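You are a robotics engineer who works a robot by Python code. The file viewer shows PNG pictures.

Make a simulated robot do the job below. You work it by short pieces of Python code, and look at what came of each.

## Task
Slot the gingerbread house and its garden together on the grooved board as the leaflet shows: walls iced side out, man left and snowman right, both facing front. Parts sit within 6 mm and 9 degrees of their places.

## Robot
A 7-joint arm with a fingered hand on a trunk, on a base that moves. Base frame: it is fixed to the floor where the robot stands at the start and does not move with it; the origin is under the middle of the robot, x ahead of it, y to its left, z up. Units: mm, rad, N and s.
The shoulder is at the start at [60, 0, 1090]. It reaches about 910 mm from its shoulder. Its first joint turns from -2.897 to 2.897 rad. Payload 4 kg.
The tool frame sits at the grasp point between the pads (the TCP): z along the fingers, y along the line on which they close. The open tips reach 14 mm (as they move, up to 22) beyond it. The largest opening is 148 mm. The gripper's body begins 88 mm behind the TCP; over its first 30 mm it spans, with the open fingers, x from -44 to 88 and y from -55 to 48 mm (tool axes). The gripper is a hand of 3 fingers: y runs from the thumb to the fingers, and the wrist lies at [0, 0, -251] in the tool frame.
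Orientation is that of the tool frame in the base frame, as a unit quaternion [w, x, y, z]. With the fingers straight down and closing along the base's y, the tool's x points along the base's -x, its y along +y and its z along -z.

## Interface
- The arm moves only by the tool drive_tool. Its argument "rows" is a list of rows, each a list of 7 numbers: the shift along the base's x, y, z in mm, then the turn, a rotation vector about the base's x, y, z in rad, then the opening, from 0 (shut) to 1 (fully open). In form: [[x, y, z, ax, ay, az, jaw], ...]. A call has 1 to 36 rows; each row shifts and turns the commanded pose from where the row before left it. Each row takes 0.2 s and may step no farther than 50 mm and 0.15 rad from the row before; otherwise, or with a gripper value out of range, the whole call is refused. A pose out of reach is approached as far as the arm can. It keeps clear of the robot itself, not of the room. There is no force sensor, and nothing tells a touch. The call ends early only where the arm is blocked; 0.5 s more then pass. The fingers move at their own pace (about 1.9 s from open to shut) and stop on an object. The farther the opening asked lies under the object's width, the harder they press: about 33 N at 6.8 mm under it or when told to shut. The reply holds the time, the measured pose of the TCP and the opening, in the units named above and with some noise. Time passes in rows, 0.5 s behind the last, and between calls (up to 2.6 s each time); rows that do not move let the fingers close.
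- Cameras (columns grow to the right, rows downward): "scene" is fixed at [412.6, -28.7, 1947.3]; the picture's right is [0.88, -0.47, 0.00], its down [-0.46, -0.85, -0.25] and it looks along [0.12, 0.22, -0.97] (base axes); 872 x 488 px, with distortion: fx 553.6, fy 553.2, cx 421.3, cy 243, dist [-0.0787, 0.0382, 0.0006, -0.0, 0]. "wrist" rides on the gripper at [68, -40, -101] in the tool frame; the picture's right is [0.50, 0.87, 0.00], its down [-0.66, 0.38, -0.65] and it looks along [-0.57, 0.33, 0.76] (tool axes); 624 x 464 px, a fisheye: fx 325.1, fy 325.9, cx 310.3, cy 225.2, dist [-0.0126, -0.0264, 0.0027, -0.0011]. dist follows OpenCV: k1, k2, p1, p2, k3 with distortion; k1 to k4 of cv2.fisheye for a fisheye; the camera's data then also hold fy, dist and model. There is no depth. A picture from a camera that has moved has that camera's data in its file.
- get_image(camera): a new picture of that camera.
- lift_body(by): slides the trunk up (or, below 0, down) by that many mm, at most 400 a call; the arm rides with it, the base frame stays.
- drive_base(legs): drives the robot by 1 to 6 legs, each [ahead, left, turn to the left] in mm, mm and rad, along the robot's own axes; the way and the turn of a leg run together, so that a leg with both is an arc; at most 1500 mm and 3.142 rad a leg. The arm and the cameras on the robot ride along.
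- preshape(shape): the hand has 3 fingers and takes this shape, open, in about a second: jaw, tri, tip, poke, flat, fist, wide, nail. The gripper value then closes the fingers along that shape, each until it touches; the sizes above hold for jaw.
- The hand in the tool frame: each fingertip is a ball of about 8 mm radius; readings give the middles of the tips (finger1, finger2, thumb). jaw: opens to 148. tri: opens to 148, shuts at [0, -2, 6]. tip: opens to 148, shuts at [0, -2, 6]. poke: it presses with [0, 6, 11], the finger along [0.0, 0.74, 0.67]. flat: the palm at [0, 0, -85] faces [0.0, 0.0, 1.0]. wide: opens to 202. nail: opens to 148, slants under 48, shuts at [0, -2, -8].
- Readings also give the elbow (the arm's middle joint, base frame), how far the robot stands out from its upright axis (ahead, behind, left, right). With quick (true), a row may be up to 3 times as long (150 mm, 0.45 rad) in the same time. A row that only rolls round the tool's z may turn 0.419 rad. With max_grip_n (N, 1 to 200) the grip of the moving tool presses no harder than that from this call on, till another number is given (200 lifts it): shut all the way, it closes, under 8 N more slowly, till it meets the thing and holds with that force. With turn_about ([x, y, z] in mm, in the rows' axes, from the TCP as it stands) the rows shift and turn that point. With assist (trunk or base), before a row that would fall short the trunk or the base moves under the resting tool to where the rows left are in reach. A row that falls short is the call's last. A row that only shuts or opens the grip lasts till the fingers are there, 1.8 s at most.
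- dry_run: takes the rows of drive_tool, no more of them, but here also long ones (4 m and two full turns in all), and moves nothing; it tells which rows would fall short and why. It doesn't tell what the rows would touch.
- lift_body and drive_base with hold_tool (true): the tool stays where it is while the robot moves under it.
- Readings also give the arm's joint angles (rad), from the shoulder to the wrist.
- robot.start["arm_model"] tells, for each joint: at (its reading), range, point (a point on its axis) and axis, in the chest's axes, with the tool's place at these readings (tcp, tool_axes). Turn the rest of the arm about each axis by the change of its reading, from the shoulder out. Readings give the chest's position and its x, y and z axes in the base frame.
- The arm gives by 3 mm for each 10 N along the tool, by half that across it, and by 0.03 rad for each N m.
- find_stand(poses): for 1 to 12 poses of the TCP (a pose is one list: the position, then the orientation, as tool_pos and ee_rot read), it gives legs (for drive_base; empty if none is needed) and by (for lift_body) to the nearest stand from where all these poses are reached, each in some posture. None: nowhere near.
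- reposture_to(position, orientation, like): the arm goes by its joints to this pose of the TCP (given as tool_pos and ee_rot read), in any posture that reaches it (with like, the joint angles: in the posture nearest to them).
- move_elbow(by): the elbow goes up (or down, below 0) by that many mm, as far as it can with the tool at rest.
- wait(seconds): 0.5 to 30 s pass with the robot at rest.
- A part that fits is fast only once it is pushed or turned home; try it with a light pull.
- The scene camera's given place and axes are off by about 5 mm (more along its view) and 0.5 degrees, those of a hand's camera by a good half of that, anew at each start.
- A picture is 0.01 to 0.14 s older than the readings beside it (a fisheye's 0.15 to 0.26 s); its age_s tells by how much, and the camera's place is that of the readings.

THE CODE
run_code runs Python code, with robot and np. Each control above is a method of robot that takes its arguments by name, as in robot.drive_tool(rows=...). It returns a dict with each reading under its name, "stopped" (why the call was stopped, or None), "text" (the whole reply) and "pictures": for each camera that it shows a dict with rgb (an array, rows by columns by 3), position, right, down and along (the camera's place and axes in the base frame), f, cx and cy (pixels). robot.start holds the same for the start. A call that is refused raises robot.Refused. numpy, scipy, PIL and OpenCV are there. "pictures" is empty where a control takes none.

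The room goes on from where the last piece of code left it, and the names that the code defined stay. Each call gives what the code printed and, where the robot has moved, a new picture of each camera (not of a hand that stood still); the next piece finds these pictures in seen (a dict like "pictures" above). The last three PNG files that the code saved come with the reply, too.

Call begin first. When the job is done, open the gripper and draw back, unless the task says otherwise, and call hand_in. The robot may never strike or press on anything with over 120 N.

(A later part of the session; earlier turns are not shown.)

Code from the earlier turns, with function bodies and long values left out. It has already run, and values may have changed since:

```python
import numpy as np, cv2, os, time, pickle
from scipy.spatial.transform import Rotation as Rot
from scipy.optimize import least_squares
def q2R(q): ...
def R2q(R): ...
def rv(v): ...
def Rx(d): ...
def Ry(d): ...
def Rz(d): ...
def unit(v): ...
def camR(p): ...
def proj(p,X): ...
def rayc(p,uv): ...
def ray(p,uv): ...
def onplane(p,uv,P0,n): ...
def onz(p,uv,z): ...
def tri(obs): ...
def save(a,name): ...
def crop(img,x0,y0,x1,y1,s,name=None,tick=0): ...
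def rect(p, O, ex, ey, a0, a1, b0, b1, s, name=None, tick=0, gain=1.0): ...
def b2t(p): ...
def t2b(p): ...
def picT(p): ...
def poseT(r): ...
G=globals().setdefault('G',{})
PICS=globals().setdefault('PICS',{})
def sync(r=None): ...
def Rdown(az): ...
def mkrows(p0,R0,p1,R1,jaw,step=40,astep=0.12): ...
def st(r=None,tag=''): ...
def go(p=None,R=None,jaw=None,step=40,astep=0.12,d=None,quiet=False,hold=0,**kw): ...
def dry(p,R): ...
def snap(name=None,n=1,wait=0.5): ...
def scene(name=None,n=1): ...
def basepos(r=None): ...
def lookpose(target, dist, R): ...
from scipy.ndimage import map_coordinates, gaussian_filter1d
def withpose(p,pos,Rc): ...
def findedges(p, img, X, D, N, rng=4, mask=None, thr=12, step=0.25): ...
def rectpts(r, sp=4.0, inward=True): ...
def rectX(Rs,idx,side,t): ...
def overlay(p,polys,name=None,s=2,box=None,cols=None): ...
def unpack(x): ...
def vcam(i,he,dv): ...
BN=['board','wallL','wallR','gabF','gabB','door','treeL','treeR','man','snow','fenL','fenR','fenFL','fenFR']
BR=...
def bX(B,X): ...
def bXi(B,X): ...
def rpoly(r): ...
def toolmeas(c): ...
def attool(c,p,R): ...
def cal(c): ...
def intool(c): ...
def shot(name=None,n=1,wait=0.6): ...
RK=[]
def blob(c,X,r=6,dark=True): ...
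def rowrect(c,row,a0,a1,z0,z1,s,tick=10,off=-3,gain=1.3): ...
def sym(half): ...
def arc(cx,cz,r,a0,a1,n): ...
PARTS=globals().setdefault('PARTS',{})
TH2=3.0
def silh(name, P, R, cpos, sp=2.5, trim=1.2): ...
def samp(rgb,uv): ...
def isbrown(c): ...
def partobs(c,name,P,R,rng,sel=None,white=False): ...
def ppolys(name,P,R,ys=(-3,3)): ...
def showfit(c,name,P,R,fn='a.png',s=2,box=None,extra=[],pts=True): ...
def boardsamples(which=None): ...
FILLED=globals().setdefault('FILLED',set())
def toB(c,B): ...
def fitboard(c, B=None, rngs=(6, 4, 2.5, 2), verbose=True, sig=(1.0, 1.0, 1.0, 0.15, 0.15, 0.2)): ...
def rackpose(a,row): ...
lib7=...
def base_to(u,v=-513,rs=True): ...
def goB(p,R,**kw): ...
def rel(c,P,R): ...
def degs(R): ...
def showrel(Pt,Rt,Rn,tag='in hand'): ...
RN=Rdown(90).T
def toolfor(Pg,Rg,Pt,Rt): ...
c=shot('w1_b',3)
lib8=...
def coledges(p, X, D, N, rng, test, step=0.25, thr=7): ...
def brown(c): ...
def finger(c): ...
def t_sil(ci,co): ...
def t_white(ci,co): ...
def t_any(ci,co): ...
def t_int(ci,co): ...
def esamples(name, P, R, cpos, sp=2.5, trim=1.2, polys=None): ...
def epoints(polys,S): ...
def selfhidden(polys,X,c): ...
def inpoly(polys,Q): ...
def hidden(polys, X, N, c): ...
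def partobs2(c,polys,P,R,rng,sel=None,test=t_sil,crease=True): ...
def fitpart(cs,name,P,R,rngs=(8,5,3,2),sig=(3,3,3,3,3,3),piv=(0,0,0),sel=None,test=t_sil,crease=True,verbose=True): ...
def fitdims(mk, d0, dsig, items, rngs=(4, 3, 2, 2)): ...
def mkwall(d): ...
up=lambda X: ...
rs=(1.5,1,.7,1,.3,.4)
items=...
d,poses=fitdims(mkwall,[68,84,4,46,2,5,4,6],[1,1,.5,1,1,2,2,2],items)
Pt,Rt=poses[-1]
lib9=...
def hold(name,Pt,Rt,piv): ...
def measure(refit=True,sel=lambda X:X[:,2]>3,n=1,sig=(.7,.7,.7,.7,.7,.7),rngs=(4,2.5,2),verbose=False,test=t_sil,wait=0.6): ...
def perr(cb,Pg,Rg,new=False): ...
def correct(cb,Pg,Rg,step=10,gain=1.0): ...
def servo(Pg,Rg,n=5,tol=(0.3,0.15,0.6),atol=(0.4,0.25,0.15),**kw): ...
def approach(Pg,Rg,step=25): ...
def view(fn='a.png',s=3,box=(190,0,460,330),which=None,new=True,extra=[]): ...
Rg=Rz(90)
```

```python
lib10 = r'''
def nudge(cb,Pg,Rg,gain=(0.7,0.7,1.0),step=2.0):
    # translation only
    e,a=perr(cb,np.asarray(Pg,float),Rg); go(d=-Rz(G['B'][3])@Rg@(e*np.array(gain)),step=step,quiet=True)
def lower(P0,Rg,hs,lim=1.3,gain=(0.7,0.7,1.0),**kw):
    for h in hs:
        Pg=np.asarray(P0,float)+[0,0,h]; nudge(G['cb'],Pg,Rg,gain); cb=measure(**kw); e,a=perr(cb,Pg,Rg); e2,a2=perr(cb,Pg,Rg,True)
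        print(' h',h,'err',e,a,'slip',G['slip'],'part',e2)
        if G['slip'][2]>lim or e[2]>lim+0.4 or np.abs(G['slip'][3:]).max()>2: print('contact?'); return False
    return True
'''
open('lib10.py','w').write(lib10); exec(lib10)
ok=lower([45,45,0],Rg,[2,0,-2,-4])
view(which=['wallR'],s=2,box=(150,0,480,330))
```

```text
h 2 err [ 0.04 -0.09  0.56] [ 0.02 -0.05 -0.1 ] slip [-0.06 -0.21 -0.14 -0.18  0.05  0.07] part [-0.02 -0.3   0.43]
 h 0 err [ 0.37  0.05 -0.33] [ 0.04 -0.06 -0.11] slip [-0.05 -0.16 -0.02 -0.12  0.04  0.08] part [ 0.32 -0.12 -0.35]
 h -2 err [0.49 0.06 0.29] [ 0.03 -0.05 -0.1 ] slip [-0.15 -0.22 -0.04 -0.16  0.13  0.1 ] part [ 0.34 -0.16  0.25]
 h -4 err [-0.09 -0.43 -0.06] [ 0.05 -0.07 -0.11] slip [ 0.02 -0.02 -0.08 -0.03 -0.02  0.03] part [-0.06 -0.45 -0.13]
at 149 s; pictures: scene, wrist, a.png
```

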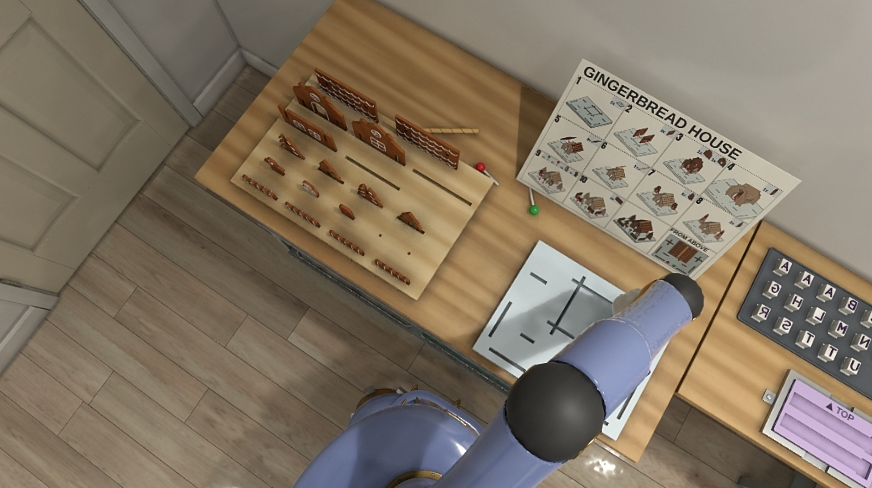

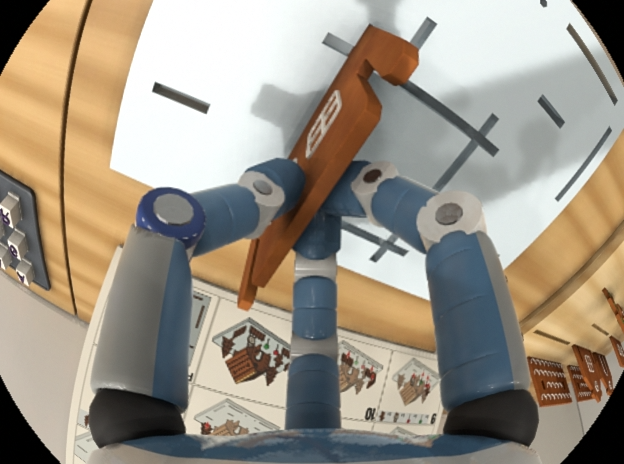

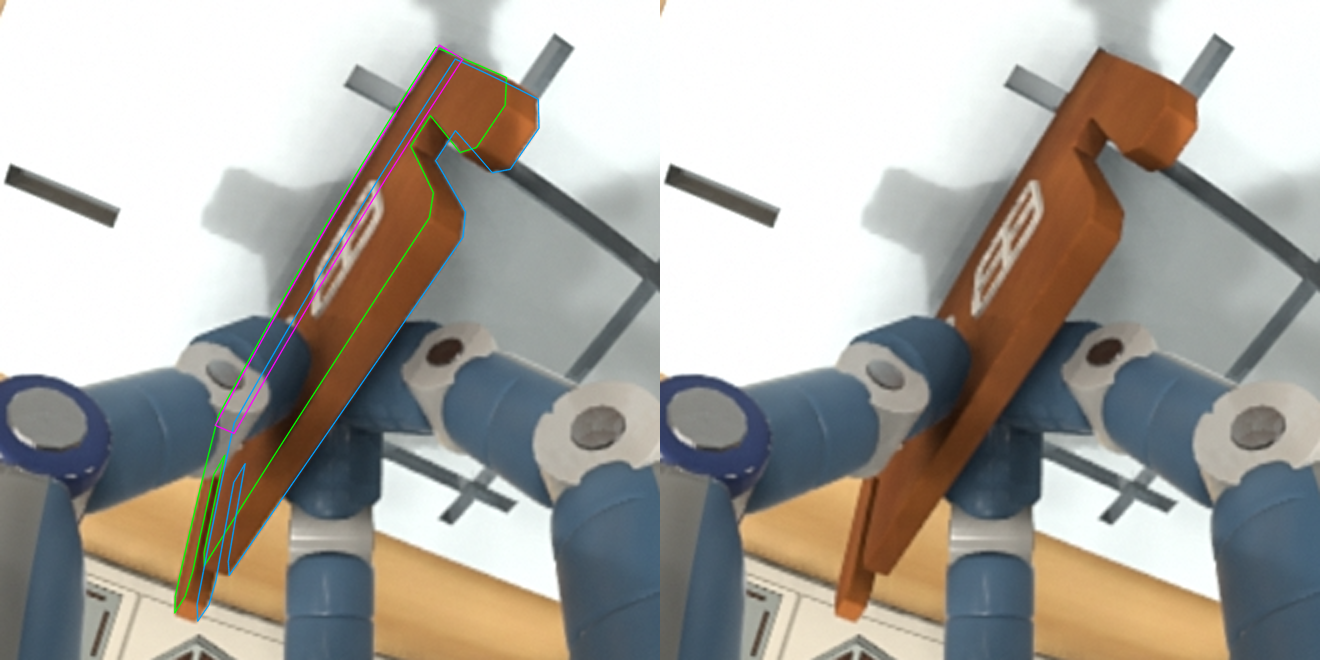

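```python
ok=lower([45,45,0],Rg,[-8,-11,-12.5],sel=up)
go(jaw=0.27); go(d=[0,0,45],step=15)
FILLED.add('wallR')
c=shot('w1_done',2); cb=fitboard(c)
P1,R1=fitpart(cb,'wall',np.array([45,45,-12.]),Rg,sel=up,sig=(1,.5,2,2,.5,.4)); print(P1,degs(Rg.T@R1))
showfit(cb,'wall',P1,R1,s=2,box=(150,0,480,330));
```

```text
h -8 err [ 0.22 -0.42  0.09] [ 0.02 -0.04 -0.11] slip [-0.02 -0.06 -0.   -0.04  0.02  0.05] part [ 0.2  -0.47  0.09]
 h -11 err [ 0.04 -0.06 -0.03] [ 0.04 -0.05 -0.11] slip [-0.05 -0.12  0.05 -0.09  0.05  0.1 ] part [-0.01 -0.18  0.02]
 h -12.5 err [ 0.07 -0.03  0.52] [ 0.02 -0.05 -0.12] slip [-0.24 -0.21  0.11 -0.17  0.2   0.13] part [-0.17 -0.23  0.63]
 p [126.37  19.19 924.1 ] err [0.14 0.21 0.92] rot [-0.08  0.2  -0.13] w 39.3 
 p [126.45  18.11 968.  ] err [ 0.22 -0.87 -0.18] rot [-0.08  0.2  -0.13] w 40.0 
board n 405 in 396 med 0.09 x [-0.39 -0.85  0.11  0.07 -0.01 -0.03] sd [0.09 0.1  0.07]
fit wall n 167 in 162 med 0.16 x [-0.29 -0.24  0.08 -0.25  0.27 -0.  ] sd [0.14 0.14 0.4  0.13 0.14 0.05]
[ 45.24  44.71 -11.92] [-0.25  0.27 -0.  ]
at 156 s; pictures: scene, wrist, a.png
```

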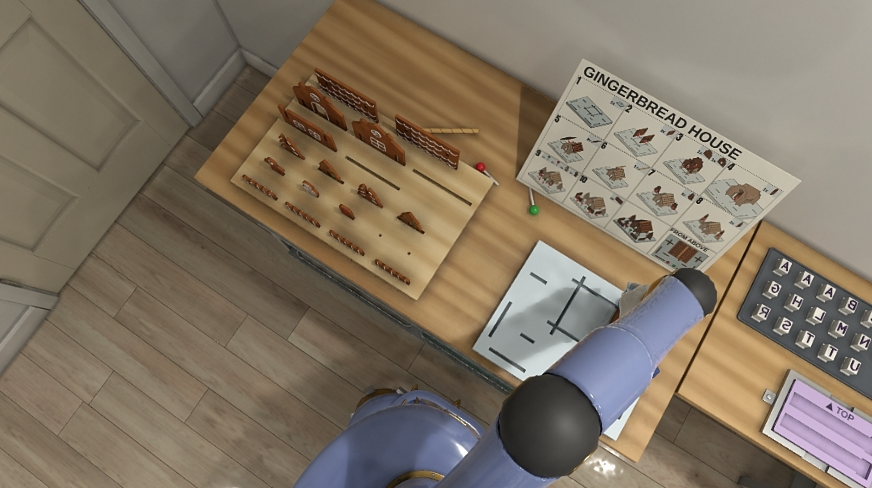

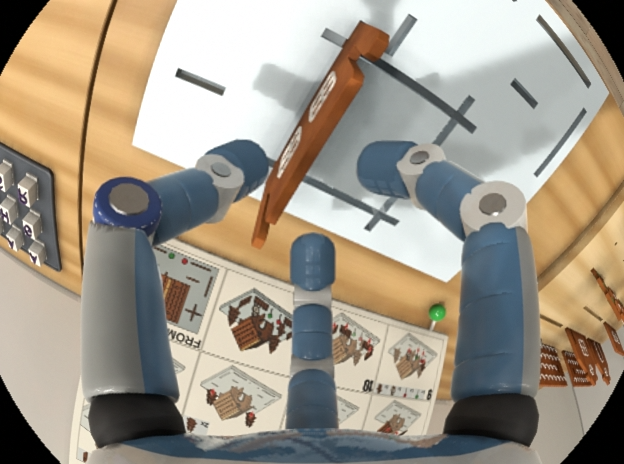

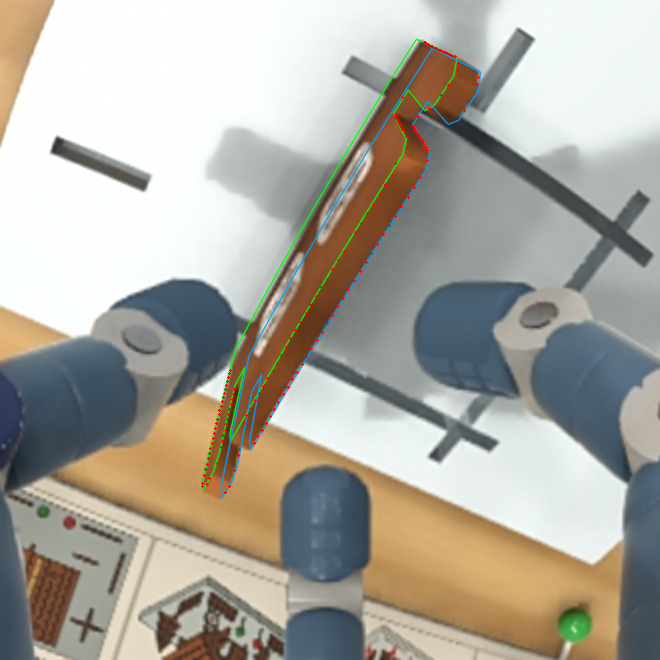

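```python
lib11 = r'''
up=lambda X:X[:,2]>14
def travel(u,R=None,z=1080,jaw=None):
    # rise, come in over the table's front edge, and drive the base to u
    if G['p'][2]<z-1: go([G['p'][0],G['p'][1],z],step=30,quiet=True)
    bu=basepos()[0][0]
    go([bu,-60,z],R,jaw=jaw,quiet=True); base_to(u)
def gripframe(g,tilt=0,flip=False):
    # tool axes and TCP in part axes; g = (x,z) of the fingertips on the part; tilt: lean of the hand towards +x (deg)
    Rtp=Ry(tilt)@Rdown(-90 if flip else 90); p=np.array([g[0],0,g[1]])+Rtp@[0,3.5,-5]
    return p,Rtp
def hover(name,P,R,g,tilt=0,flip=False,h=35,jaw=0.27,fit=True,sig=(2,1.5,1,1,.4,.5)):
    p,Rtp=gripframe(g,tilt,flip); pw=P+R@p; Rw=R@Rtp
    go([pw[0],pw[1],G['p'][2]],Rw,jaw=jaw,quiet=True); go(pw+[0,0,h],quiet=True,step=30)
    c=shot(None,2); G['c']=c
    P1,R1=fitpart(c,name,P,R,piv=(0,0,30),sig=sig,sel=up,rngs=(6,4,3,2)) if fit else (P,R)
    G['want']=(name,P1,R1,p,Rtp,g); print('seen at',P1,'d',P1-P)
    return c,P1,R1
def grab(force=15,lift=20):
    name,P1,R1,p,Rtp,g=G['want']; c=G['c']
    go(d=P1+R1@p-c['P'],step=12,quiet=True); go(jaw=0,max_grip_n=force,quiet=True); c=shot(None,1)
    print('grip',c['w'],c['tips'].tolist())
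    hold(name,-Rtp.T@p,Rtp.T,(g[0],0,g[1])); G['Rn']=Rtp.T
    if lift: go(d=[0,0,lift],step=5,quiet=True)
def inhand(n=3,sig=(3,3,2,8,6,6),rngs=(10,6,4,3,2),s=2.5,box=(170,0,480,330),**kw):
    c=shot(None,n); G['c']=c; print(c['w'],c['tips'].tolist())
    Pt,Rt=fitpart(intool(c),G['name'],G['Pt'],G['Rt'],piv=G['piv'],sig=sig,rngs=rngs,**kw); showrel(Pt,Rt,G['Rn']); G['Pt'],G['Rt']=Pt,Rt
    showfit(intool(c),G['name'],Pt,Rt,s=s,box=box)
'''
open('lib11.py','w').write(lib11); exec(lib11)
travel(-450,Rdown(90))
c,P1,R1=hover('wall',*rackpose(-202.5,3),(0,71))
showfit(c,'wall',P1,R1,s=2,box=(150,0,480,330));
```

```text
base (array([-447.41, -512.26]), np.float64(0.0792137877766406)) [-448.7   -61.03 1080.2 ]
fit wall n 161 in 158 med 0.11 x [-0.94 -0.14  0.01 -0.2   0.44 -0.05] sd [0.08 0.1  0.31 0.13 0.13 0.05]
seen at [-602.85   45.65  848.01] d [-1.17 -0.23  0.01]
at 168 s; pictures: scene, wrist, a.png
```

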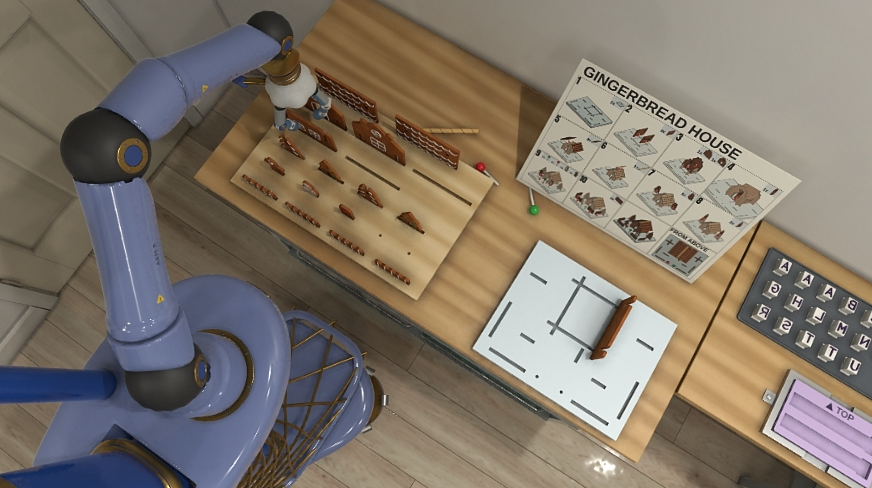

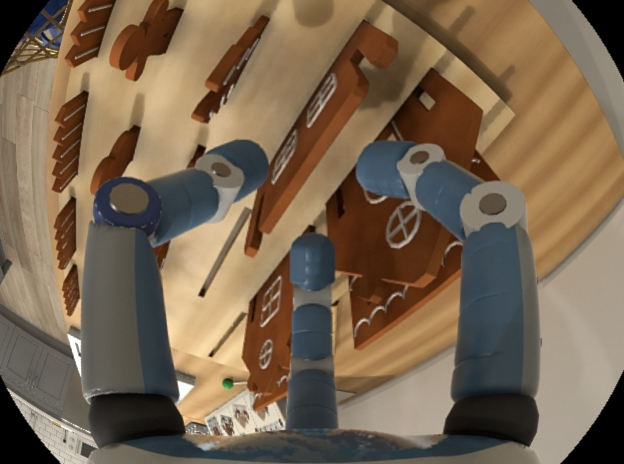

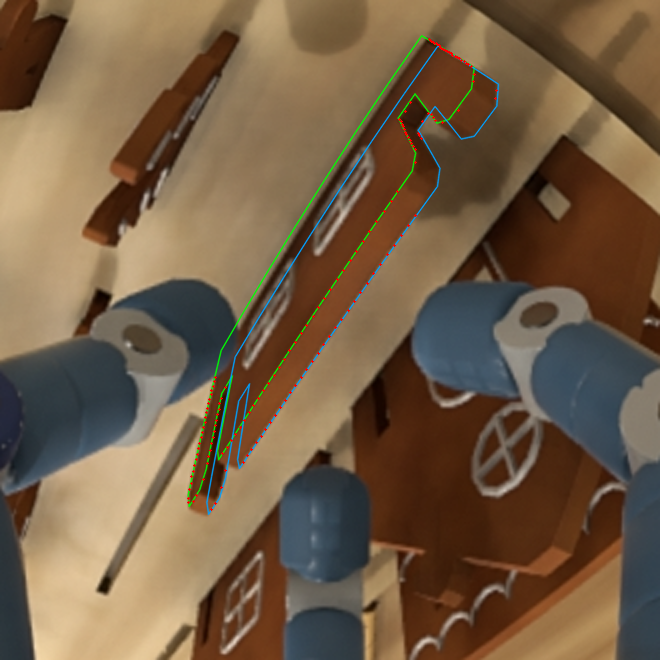

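```python
grab(); travel(0)
goB([-70,20,200],Rdown(0),quiet=True); goB([-80,40,120],Rdown(0))
inhand()
```

```text
grip 7.1 [[6.1, 6.3, 4.2], [-6.7, 6.4, 3.0], [0.5, -10.2, 6.3]]
base (array([   5.52, -513.43]), np.float64(0.2511011263158877)) [   3.43  -60.37 1078.3 ]
 p [  5.63  13.36 981.1 ] err [0.6  0.39 1.59] rot [-0.06 -0.22  0.29] w 6.5 
6.5 [[6.2, 5.2, 4.3], [-7.0, 4.2, 3.5], [-0.7, -11.6, 6.6]]
fit wall n 158 in 136 med 0.09 x [-0.32 -0.05  1.66  2.63  0.67 -1.1 ] sd [0.05 0.08 0.23 0.05 0.08 0.04]
in hand [ 1.12 -0.28 74.26] turn(part axes) [ 2.63  0.67 -1.1 ]
at 185 s; pictures: scene, wrist, a.png
```

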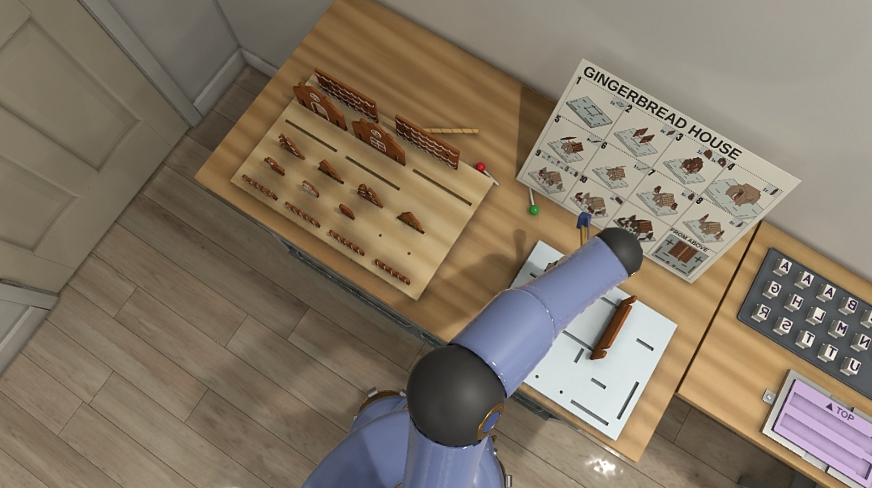

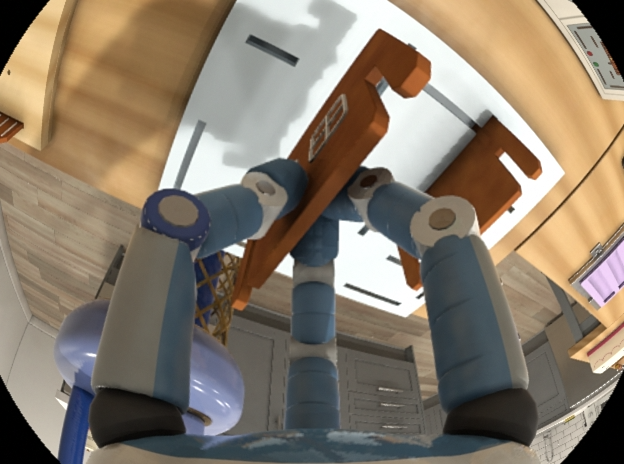

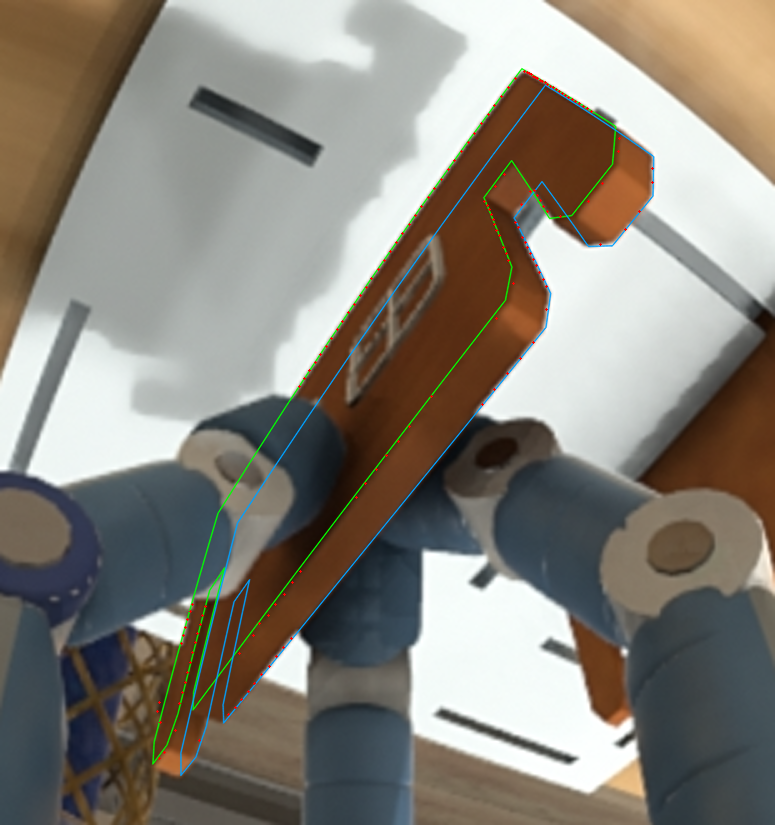

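```python
lib12 = r'''
def servo(Pg,Rg,n=8,tol=(0.4,0.2,0.8),atol=(0.5,0.3,0.2),quiet=True,**kw):
    Pg=np.asarray(Pg,float)
    for i in range(n):
        cb=measure(**kw); e,a=perr(cb,Pg,Rg); good=(np.abs(e)<tol).all() and (np.abs(a)<atol).all()
        if good or i==n-1 or not quiet: print(' servo',i,'err',e,a,'slip',G['slip'],'nb',cb['nin'])
        if good: return True
        if i<n-1:
            if (np.abs(a)<atol).all(): nudge(cb,Pg,Rg,(.85,.85,.85),step=8)
            else: correct(cb,Pg,Rg,gain=1.0 if i==0 else 0.85)
    return False
def release(jaw=0.27,d=(0,0,45)):
    go(jaw=jaw,quiet=True); go(d=d,step=12,quiet=True)
def check(name,P,R,sig=(1,.5,2,2,.5,.4),show=True,**kw):
    c=shot(None,2); cb=fitboard(c,verbose=False); G['cb']=cb; P=np.array(P,float); kw.setdefault('sel',up)
    P1,R1=fitpart(cb,name,P,R,sig=sig,**kw); print('placed',P1,degs(R.T@R1))
    if show: showfit(cb,name,P1,R1,s=2,box=(150,0,480,330))
    return P1,R1
'''
open('lib12.py','w').write(lib12); exec(lib12)
Rg=Rz(-90); P0=np.array([-45,45,0.])
approach(P0+[0,0,15],Rg); correct(measure(),P0+[0,0,4],Rg)
if servo(P0+[0,0,4],Rg) and lower(P0,Rg,[1.5,-1,-4]) and lower(P0,Rg,[-8,-12.3],sel=up):
    release(); FILLED.add('wallL'); WL=check('wall',P0-[0,0,12],Rg)
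else: view(which=['wallL'])
```

```text
servo 1 err [ 0.25  0.13 -0.17] [ 0.13 -0.03 -0.07] slip [-0.24 -0.09 -0.32 -0.11  0.21  0.03] nb 315
 h 1.5 err [-0.01 -0.03  0.2 ] [ 0.15  0.01 -0.06] slip [-0.35 -0.2  -0.16 -0.14  0.3   0.05] part [-0.36 -0.23  0.04]
 h -1 err [-0.27 -0.22 -0.33] [ 0.17  0.01 -0.05] slip [-0.23 -0.09 -0.19 -0.08  0.2   0.02] part [-0.5  -0.3  -0.52]
 h -4 err [-0.01  0.52  0.35] [ 0.15  0.02 -0.05] slip [-0.41 -0.18 -0.14 -0.12  0.35  0.06] part [-0.41  0.34  0.21]
 h -8 err [-0.46  0.08 -0.71] [ 0.11  0.03 -0.07] slip [-0.18 -0.16 -0.27 -0.15  0.16 -0.  ] part [-0.65 -0.07 -0.98]
 h -12.3 err [0.09 0.35 0.68] [ 0.11  0.03 -0.06] slip [-0.15 -0.27 -0.23 -0.28  0.17  0.01] part [-0.05  0.08  0.45]
fit wall n 149 in 137 med 0.11 x [-0.32  0.33  0.05 -0.1   0.41  0.02] sd [0.14 0.16 0.33 0.14 0.12 0.05]
placed [-44.67  45.32 -11.95] [-0.1   0.41  0.02]
at 199 s; pictures: scene, wrist, a.png
```

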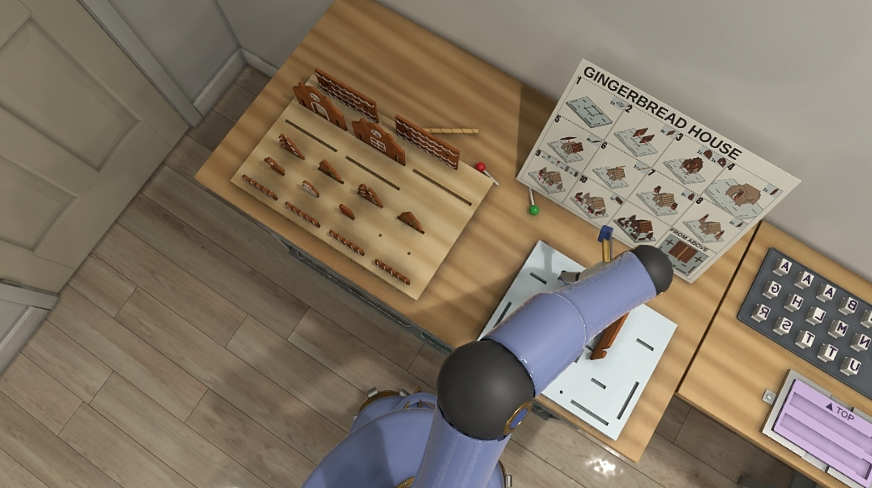

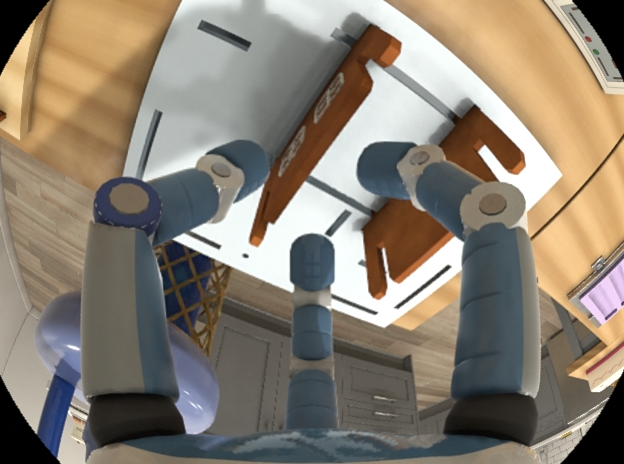

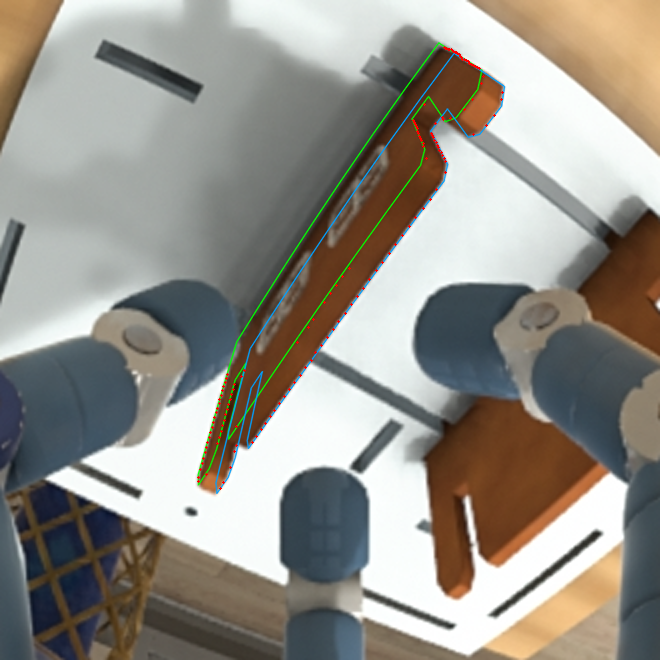

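```python
travel(-450,Rdown(150),jaw=1.0)
for i,u in enumerate((-458,-607)):
    go([u,45,1080],Rx(12)@Rdown(150),quiet=True); go([u,45,1010],quiet=True); shot('gab%d'%i,3); go([u,45,1040],quiet=True)
def prect(c,P,R,x0,x1,z0,z1,s,tick=10,y=-3,gain=1.3): return rect(c,P+R@[0,y,0],R[:,0],R[:,2],x0,x1,z1,z0,s,tick=tick,gain=gain)
save(np.hstack([prect(PICS['gab1'],*rackpose(-208,4),-70,70,5,140,5.3),prect(PICS['gab0'],*rackpose(-59,4),-70,70,5,140,5.3)]),'a.png')
```

```text
base (array([-453.66, -509.28]), np.float64(-0.03537777124952413)) [-451.96  -56.65 1080.2 ]
at 216 s; pictures: scene, wrist, a.png
```

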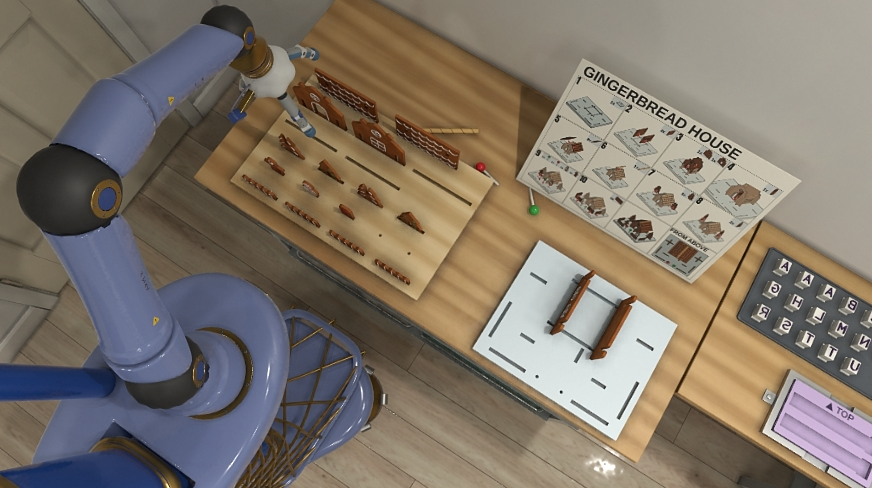

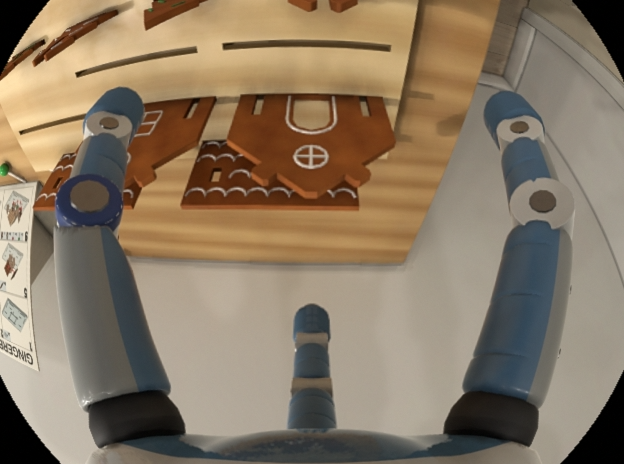

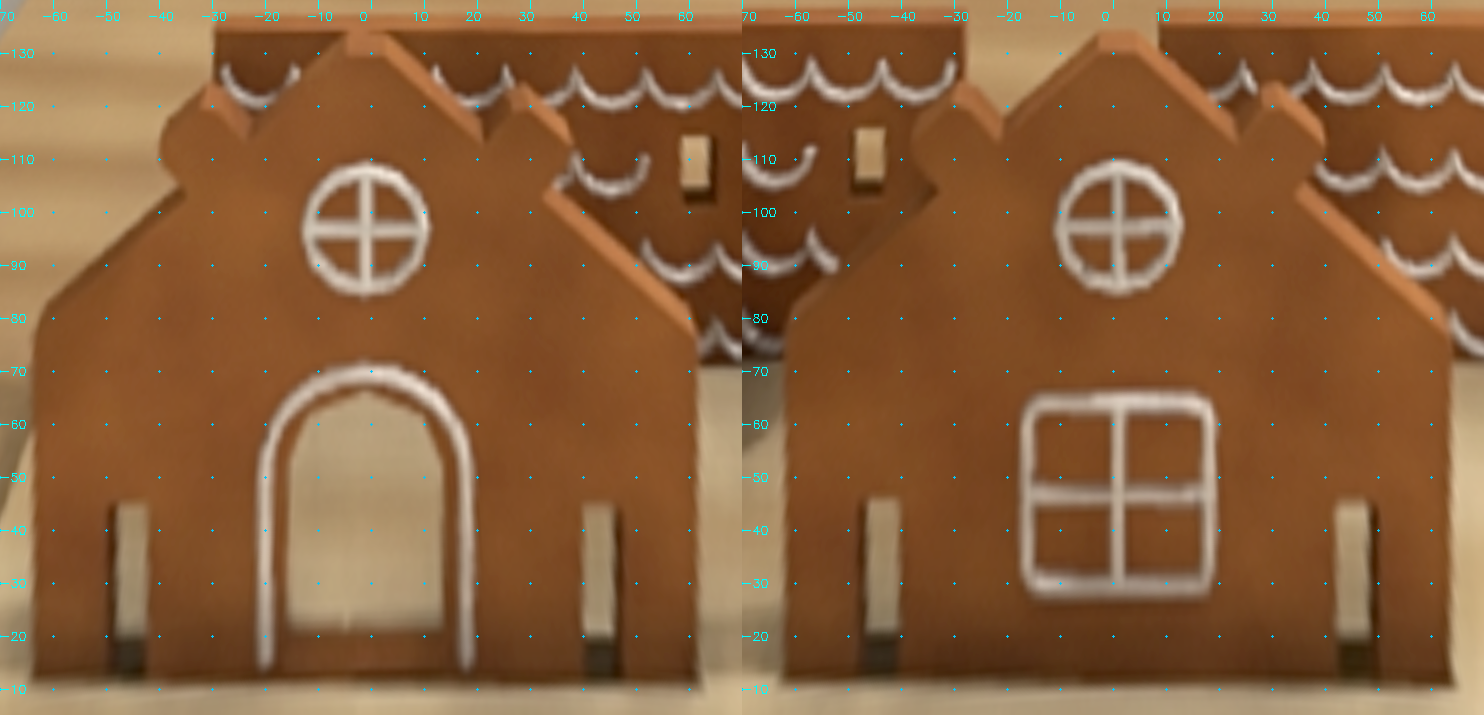

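```python
def mkgab(d):
    L,ze,ang,aw,ts,tw,th,cw,ch,sw,st_=d; a=np.radians(ang); dn=np.array([np.cos(a),-np.sin(a)]); nn=np.array([np.sin(a),np.cos(a)]); A=np.array([0,ze+L*np.tan(a)])
    f=lambda s,h=0:tuple(A+dn*s+nn*h)
    return [sym([(45-sw-2,0),(45-sw,5),(45-sw,st_),(45+sw,st_),(45+sw,5),(45+sw+2,0),(L,0),(L,ze),f(ts+tw),f(ts+tw,th-ch),f(ts+tw-cw,th),f(ts-tw+cw,th),f(ts-tw,th-ch),f(ts-tw),f(aw/np.cos(a))])]
rs=(1.5,1,.5,1,.3,.4); up2=lambda X:X[:,2]>22
items=[(PICS['gab1'],*rackpose(-209,4),rs,up2,t_sil),(PICS['gab0'],*rackpose(-58,4),rs,up2,t_sil)]+[(RK[i],*rackpose(a,4),rs,(lambda X:X[:,2]>60) if i==1 else up2,t_sil) for i in (1,4) for a in (-209,-58)]
dg,poses=fitdims(mkgab,[63,76.5,42,4,37.5,7,10,2,3,3.85,45.5],[1,1,1,1,1,1,1,1,1,.5,1],items,rngs=(3,3,2,2))
PARTS['gable']=mkgab(dg); print(PARTS['gable'][0][6:15].round(1).tolist())
go([-500,40,1060],Rdown(90),jaw=0.27,quiet=True)
c,P1,R1=hover('gable',*rackpose(-58,4),(0,112))
showfit(c,'gable',P1,R1,s=2,box=(150,0,480,330));
```

```text
dims [62.8  76.86 41.98  3.55 37.22  7.39 10.99  1.7   2.82  3.73 45.74] sd [0.06 0.28 0.1  0.23 0.12 0.1  0.09 0.58 0.87 0.04 0.33] n [167, 159, 80, 66, 119, 160]
[[-0.23 -0.24 -0.22  0.08 -0.   -0.23]
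 [-0.35 -0.7   0.32 -0.04  0.07 -0.3 ]
 [ 0.72  0.03 -0.07 -0.52  0.06  0.01]
 [-0.48 -0.23 -0.38  0.25  0.4  -0.27]
 [ 0.59 -0.6   0.71 -0.03  0.03 -0.09]
 [-0.58 -0.15 -0.22  0.2   0.08 -0.08]]
[[62.8, 0.0], [62.8, 76.9], [33.2, 103.5], [38.6, 109.6], [39.2, 112.8], [30.8, 120.4], [27.6, 119.5], [22.2, 113.4], [3.6, 130.2]]
fit gable n 143 in 134 med 0.10 x [-0.79 -0.47 -0.42 -0.1   0.24 -0.17] sd [0.07 0.13 0.23 0.1  0.1  0.06]
seen at [-457.69   96.44  847.58] d [-0.92 -0.51 -0.42]
at 220 s; pictures: scene, wrist, a.png
```

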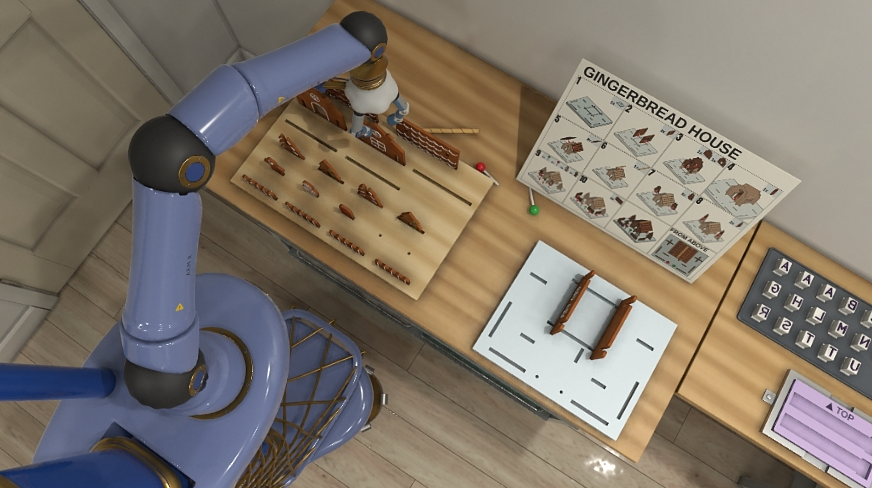

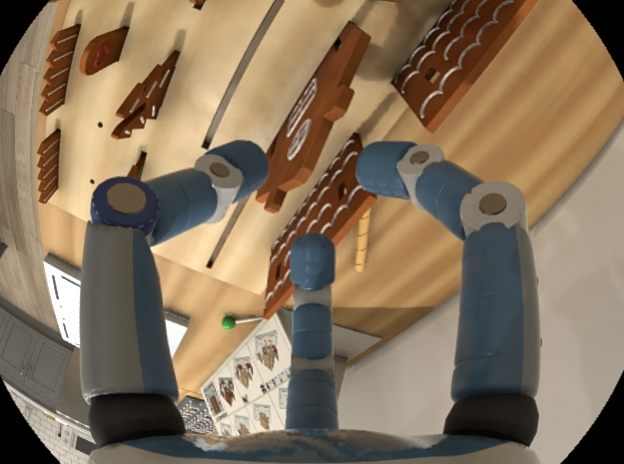

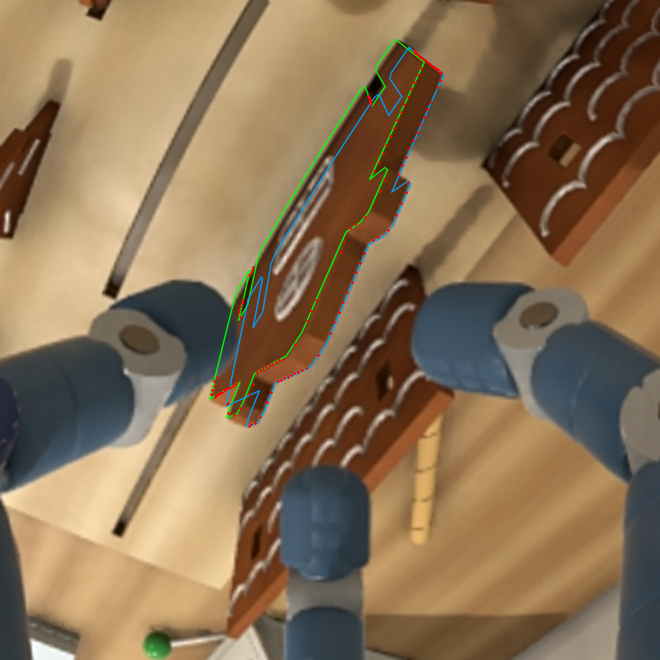

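```python
grab(); travel(-30,z=1100)
print(G['r']['joint angles'])
goB([0,0,240],Rdown(0),quiet=True)
p=bX(G['B'],[0,95,215]); print(dry(p,Rdown(-91)))
goB([0,60,215],Rdown(-90)); print(G['r']['joint angles'])
inhand()
```

```text
grip 6.3 [[6.9, 4.3, 5.2], [-4.9, 4.1, 4.4], [0.1, -12.7, 5.0]]
base (array([ -30.26, -516.68]), np.float64(-0.2645608893018536)) [ -34.67  -64.26 1097.6 ]
[-0.501, 0.159, -0.546, 1.878, 0.089, 1.127, -0.068]
every row is in reach
fingertips at the last pose, as now bent (base frame): [[803.0, -48.0, 1072.0], [800.0, -38.0, 1070.0], [816.0, -37.0, 1071.0]]
 p [  85.58   32.81 1075.8 ] err [0.23 1.15 1.29] rot [ 0.    0.   -0.16] w 6.2 
[-0.442, 0.714, -1.084, 1.473, 0.635, 1.339, 2.473]
6.1 [[3.6, 4.2, 4.1], [-7.2, 2.8, 5.7], [-0.5, -12.3, 4.0]]
fit gable n 42 in 21 med 0.57 x [-11.08  -2.56   5.3    3.23 -10.9   -0.67] sd [0.67 0.19 0.48 0.13 0.42 0.12]
in hand [-10.13   0.09 109.5 ] turn(part axes) [  3.23 -10.9   -0.67]
at 239 s; pictures: scene, wrist, a.png
```

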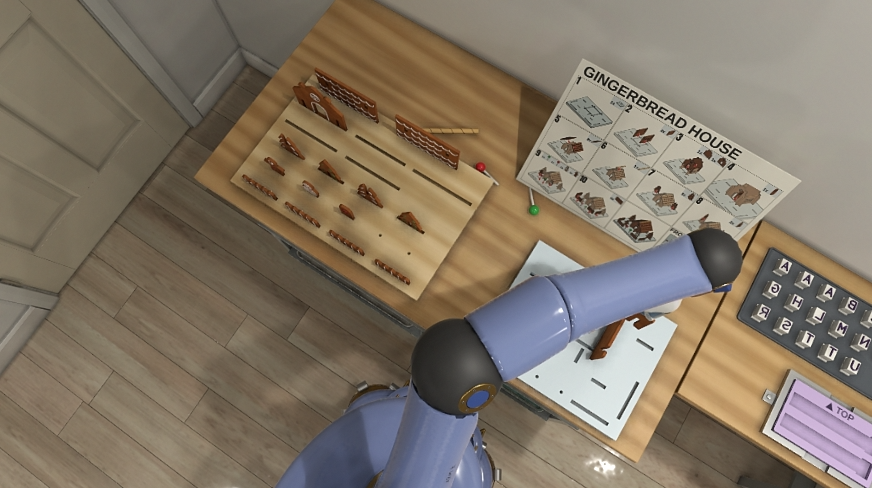

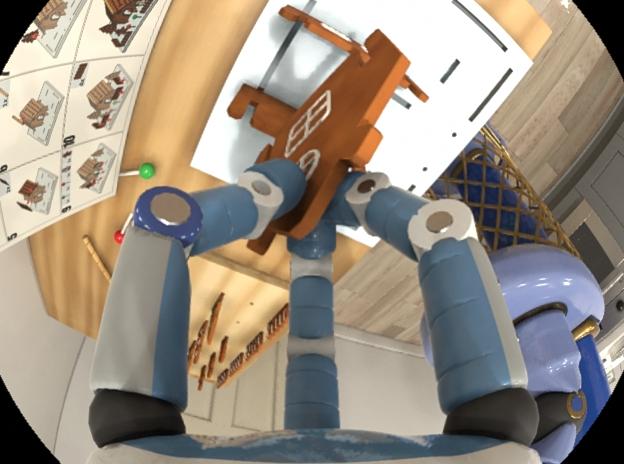

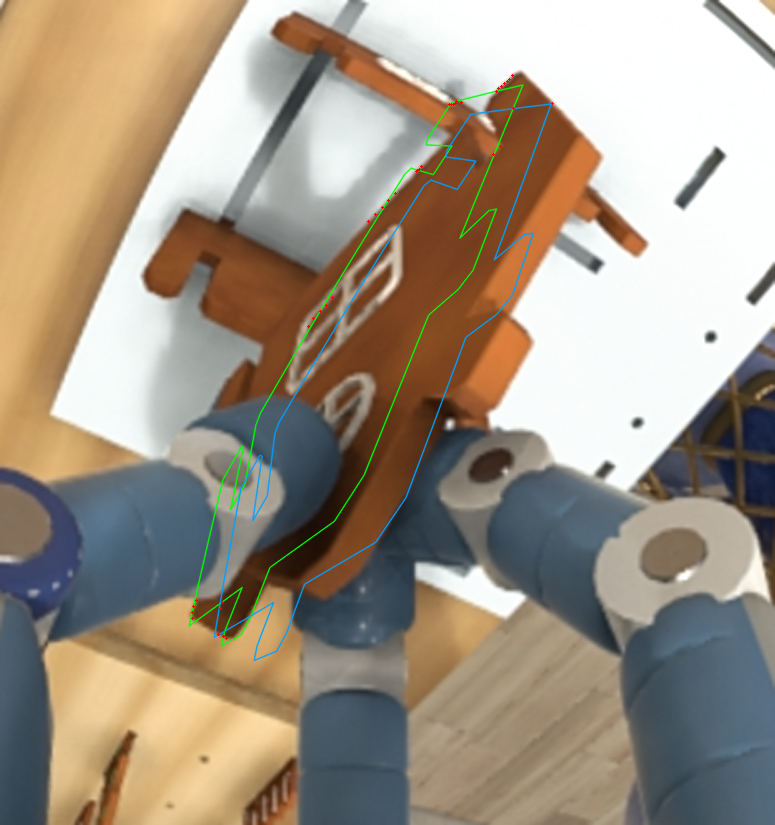

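```python
lib13 = r'''
def score(c,name,P,R,sel=None,test=t_sil):
    S,e,n,b,w=partobs2(c,PARTS[name],P,R,1.5,sel,test,False)
    if not len(S): return 0
    uv=proj(c,epoints(PARTS[name],S)[0]@R.T+P); r=np.sum((uv-e)*n,1)+b
    return np.exp(-(r/0.6)**2).sum()
def inhand(n=3,sig=(3,2,2,8,6,8),s=2.5,box=(170,0,480,330),multi=True,newshot=True,**kw):
    c=shot(None,n) if newshot else G['c']; G['c']=c; print(c['w'],c['tips'].tolist()); ct=intool(c); piv=G['piv']; res=[]
    starts=[(a,b) for a in (-4,0,4) for b in (-10,-5,0,5,10)] if multi else [(0,0)]
    for a,b in starts:
        R0=G['Rt']@Rx(a)@Rz(b); P0=G['Pt']+G['Rt']@piv-R0@piv
        try: P,R=fitpart(ct,G['name'],P0,R0,piv=piv,sig=sig,rngs=(7,4,2),verbose=False,crease=False,**kw)
        except Exception as ex: continue
        res.append((score(ct,G['name'],P,R,**kw),P,R))
    res.sort(key=lambda t:-t[0]); print('scores',[round(r[0]) for r in res[:6]])
    Pt,Rt=fitpart(ct,G['name'],res[0][1],res[0][2],piv=piv,sig=sig,rngs=(3,2,2),**kw); G['Pt'],G['Rt']=Pt,Rt
    print('grip point in tool',Pt+Rt@piv,'turn',degs(G['Rn'].T@Rt))
    showfit(ct,G['name'],Pt,Rt,s=s,box=box)
'''
open('lib13.py','w').write(lib13); exec(lib13)
name,P1,R1,p,Rtp,g=G['want']; hold(name,-Rtp.T@p,Rtp.T,(g[0],0,g[1]))
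goB([0,-75,215],Rdown(-90),quiet=True); goB([0,-80,170],Rdown(-90))
t=time.time(); inhand(); print(time.time()-t)
```

```text
p [  83.38 -109.13 1031.  ] err [ 0.31 -0.81  1.49] rot [-0.16  0.04 -0.01] w 6.2 
6.3 [[2.2, 6.2, 3.6], [-7.4, 4.0, 6.4], [-0.5, -12.3, 4.0]]
scores [99, 87, 50, 42, 35, 31]
fit gable n 160 in 155 med 0.09 x [-0.01  0.38 -0.11 -0.19 -0.02  0.02] sd [0.14 0.1  0.15 0.05 0.1  0.06]
grip point in tool [ 0.11 -3.68  3.92] turn [ 0.6   4.28 -9.55]
5.15441632270813
at 242 s; pictures: scene, wrist, a.png
```

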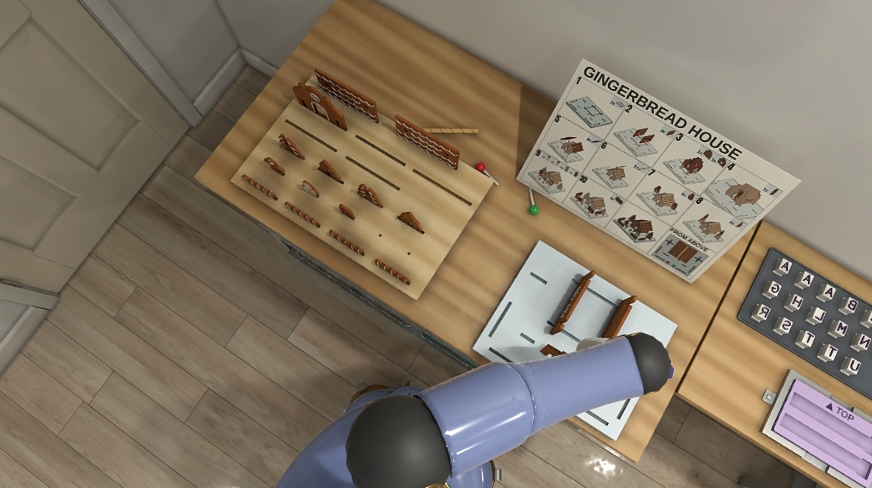

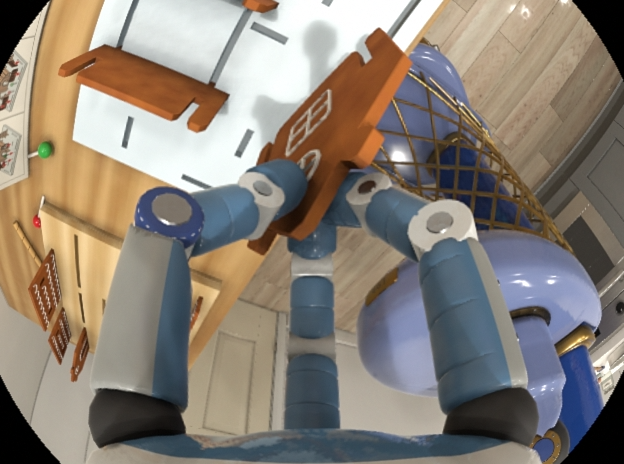

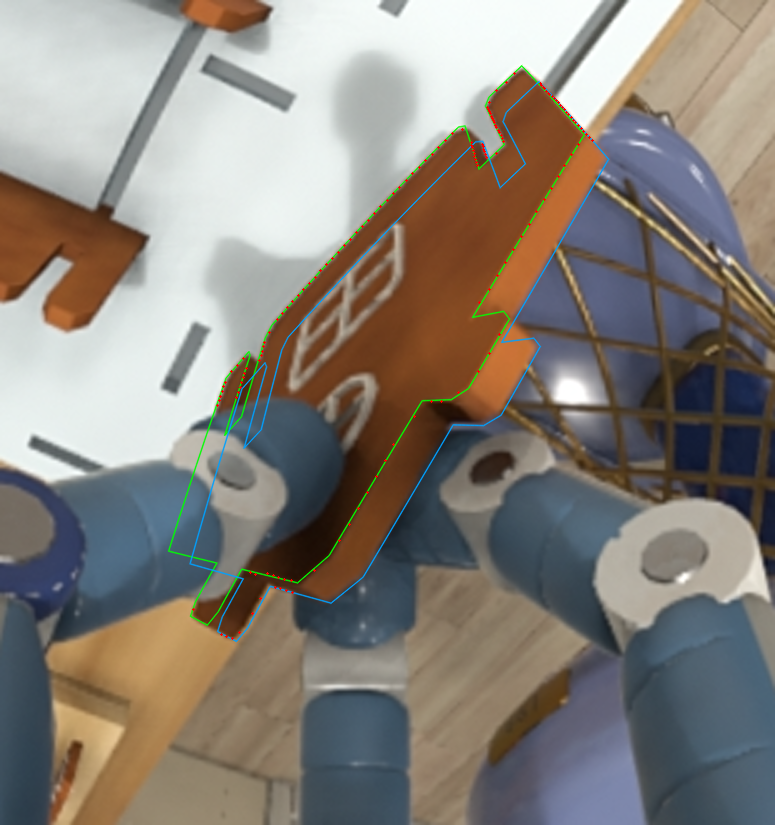

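```python
Rg=Rz(180); P0=np.array([0,95,0.]); hi=lambda X:X[:,2]>8
go(d=[0,0,55],quiet=True)
approach(P0+[0,0,100],Rg); cb=measure(sel=None); print(G['slip'],perr(cb,P0+[0,0,100],Rg))
G['Pt'],G['Rt']=G['Pt2'],G['Rt2']
correct(cb,P0+[0,0,80],Rg)
ok=servo(P0+[0,0,80],Rg,tol=(.5,.4,1),sel=None) and lower(P0,Rg,[70,60,48,38],sel=None)
view(s=2.5,box=(190,0,480,300))
```

```text
[ 0.47  0.67  0.17  0.45 -0.36  0.97] (array([0.35, 1.95, 0.29]), array([ 0.03, -0.15, -0.1 ]))
 servo 1 err [ 0.46 -0.15  0.37] [0.09 0.14 0.02] slip [-0.01 -0.2   0.03 -0.13  0.04  0.04] nb 399
 h 70 err [-0.23  0.05  0.05] [0.07 0.12 0.02] slip [-0.03 -0.18  0.06 -0.03  0.07  0.03] part [-0.26 -0.14  0.11]
 h 60 err [-0.74  0.73  0.37] [0.07 0.11 0.01] slip [ 0.01 -0.19  0.05 -0.12  0.02  0.07] part [-0.73  0.55  0.42]
 h 48 err [-0.46 -0.04 -0.2 ] [0.09 0.1  0.01] slip [ 0.   -0.21  0.07 -0.04  0.03  0.01] part [-0.46 -0.25 -0.13]
 h 38 err [ 0.64 -0.21 -0.26] [0.05 0.12 0.01] slip [ 0.05 -0.06  0.1   0.1  -0.03 -0.07] part [ 0.69 -0.27 -0.16]
at 258 s; pictures: scene, wrist, a.png
```

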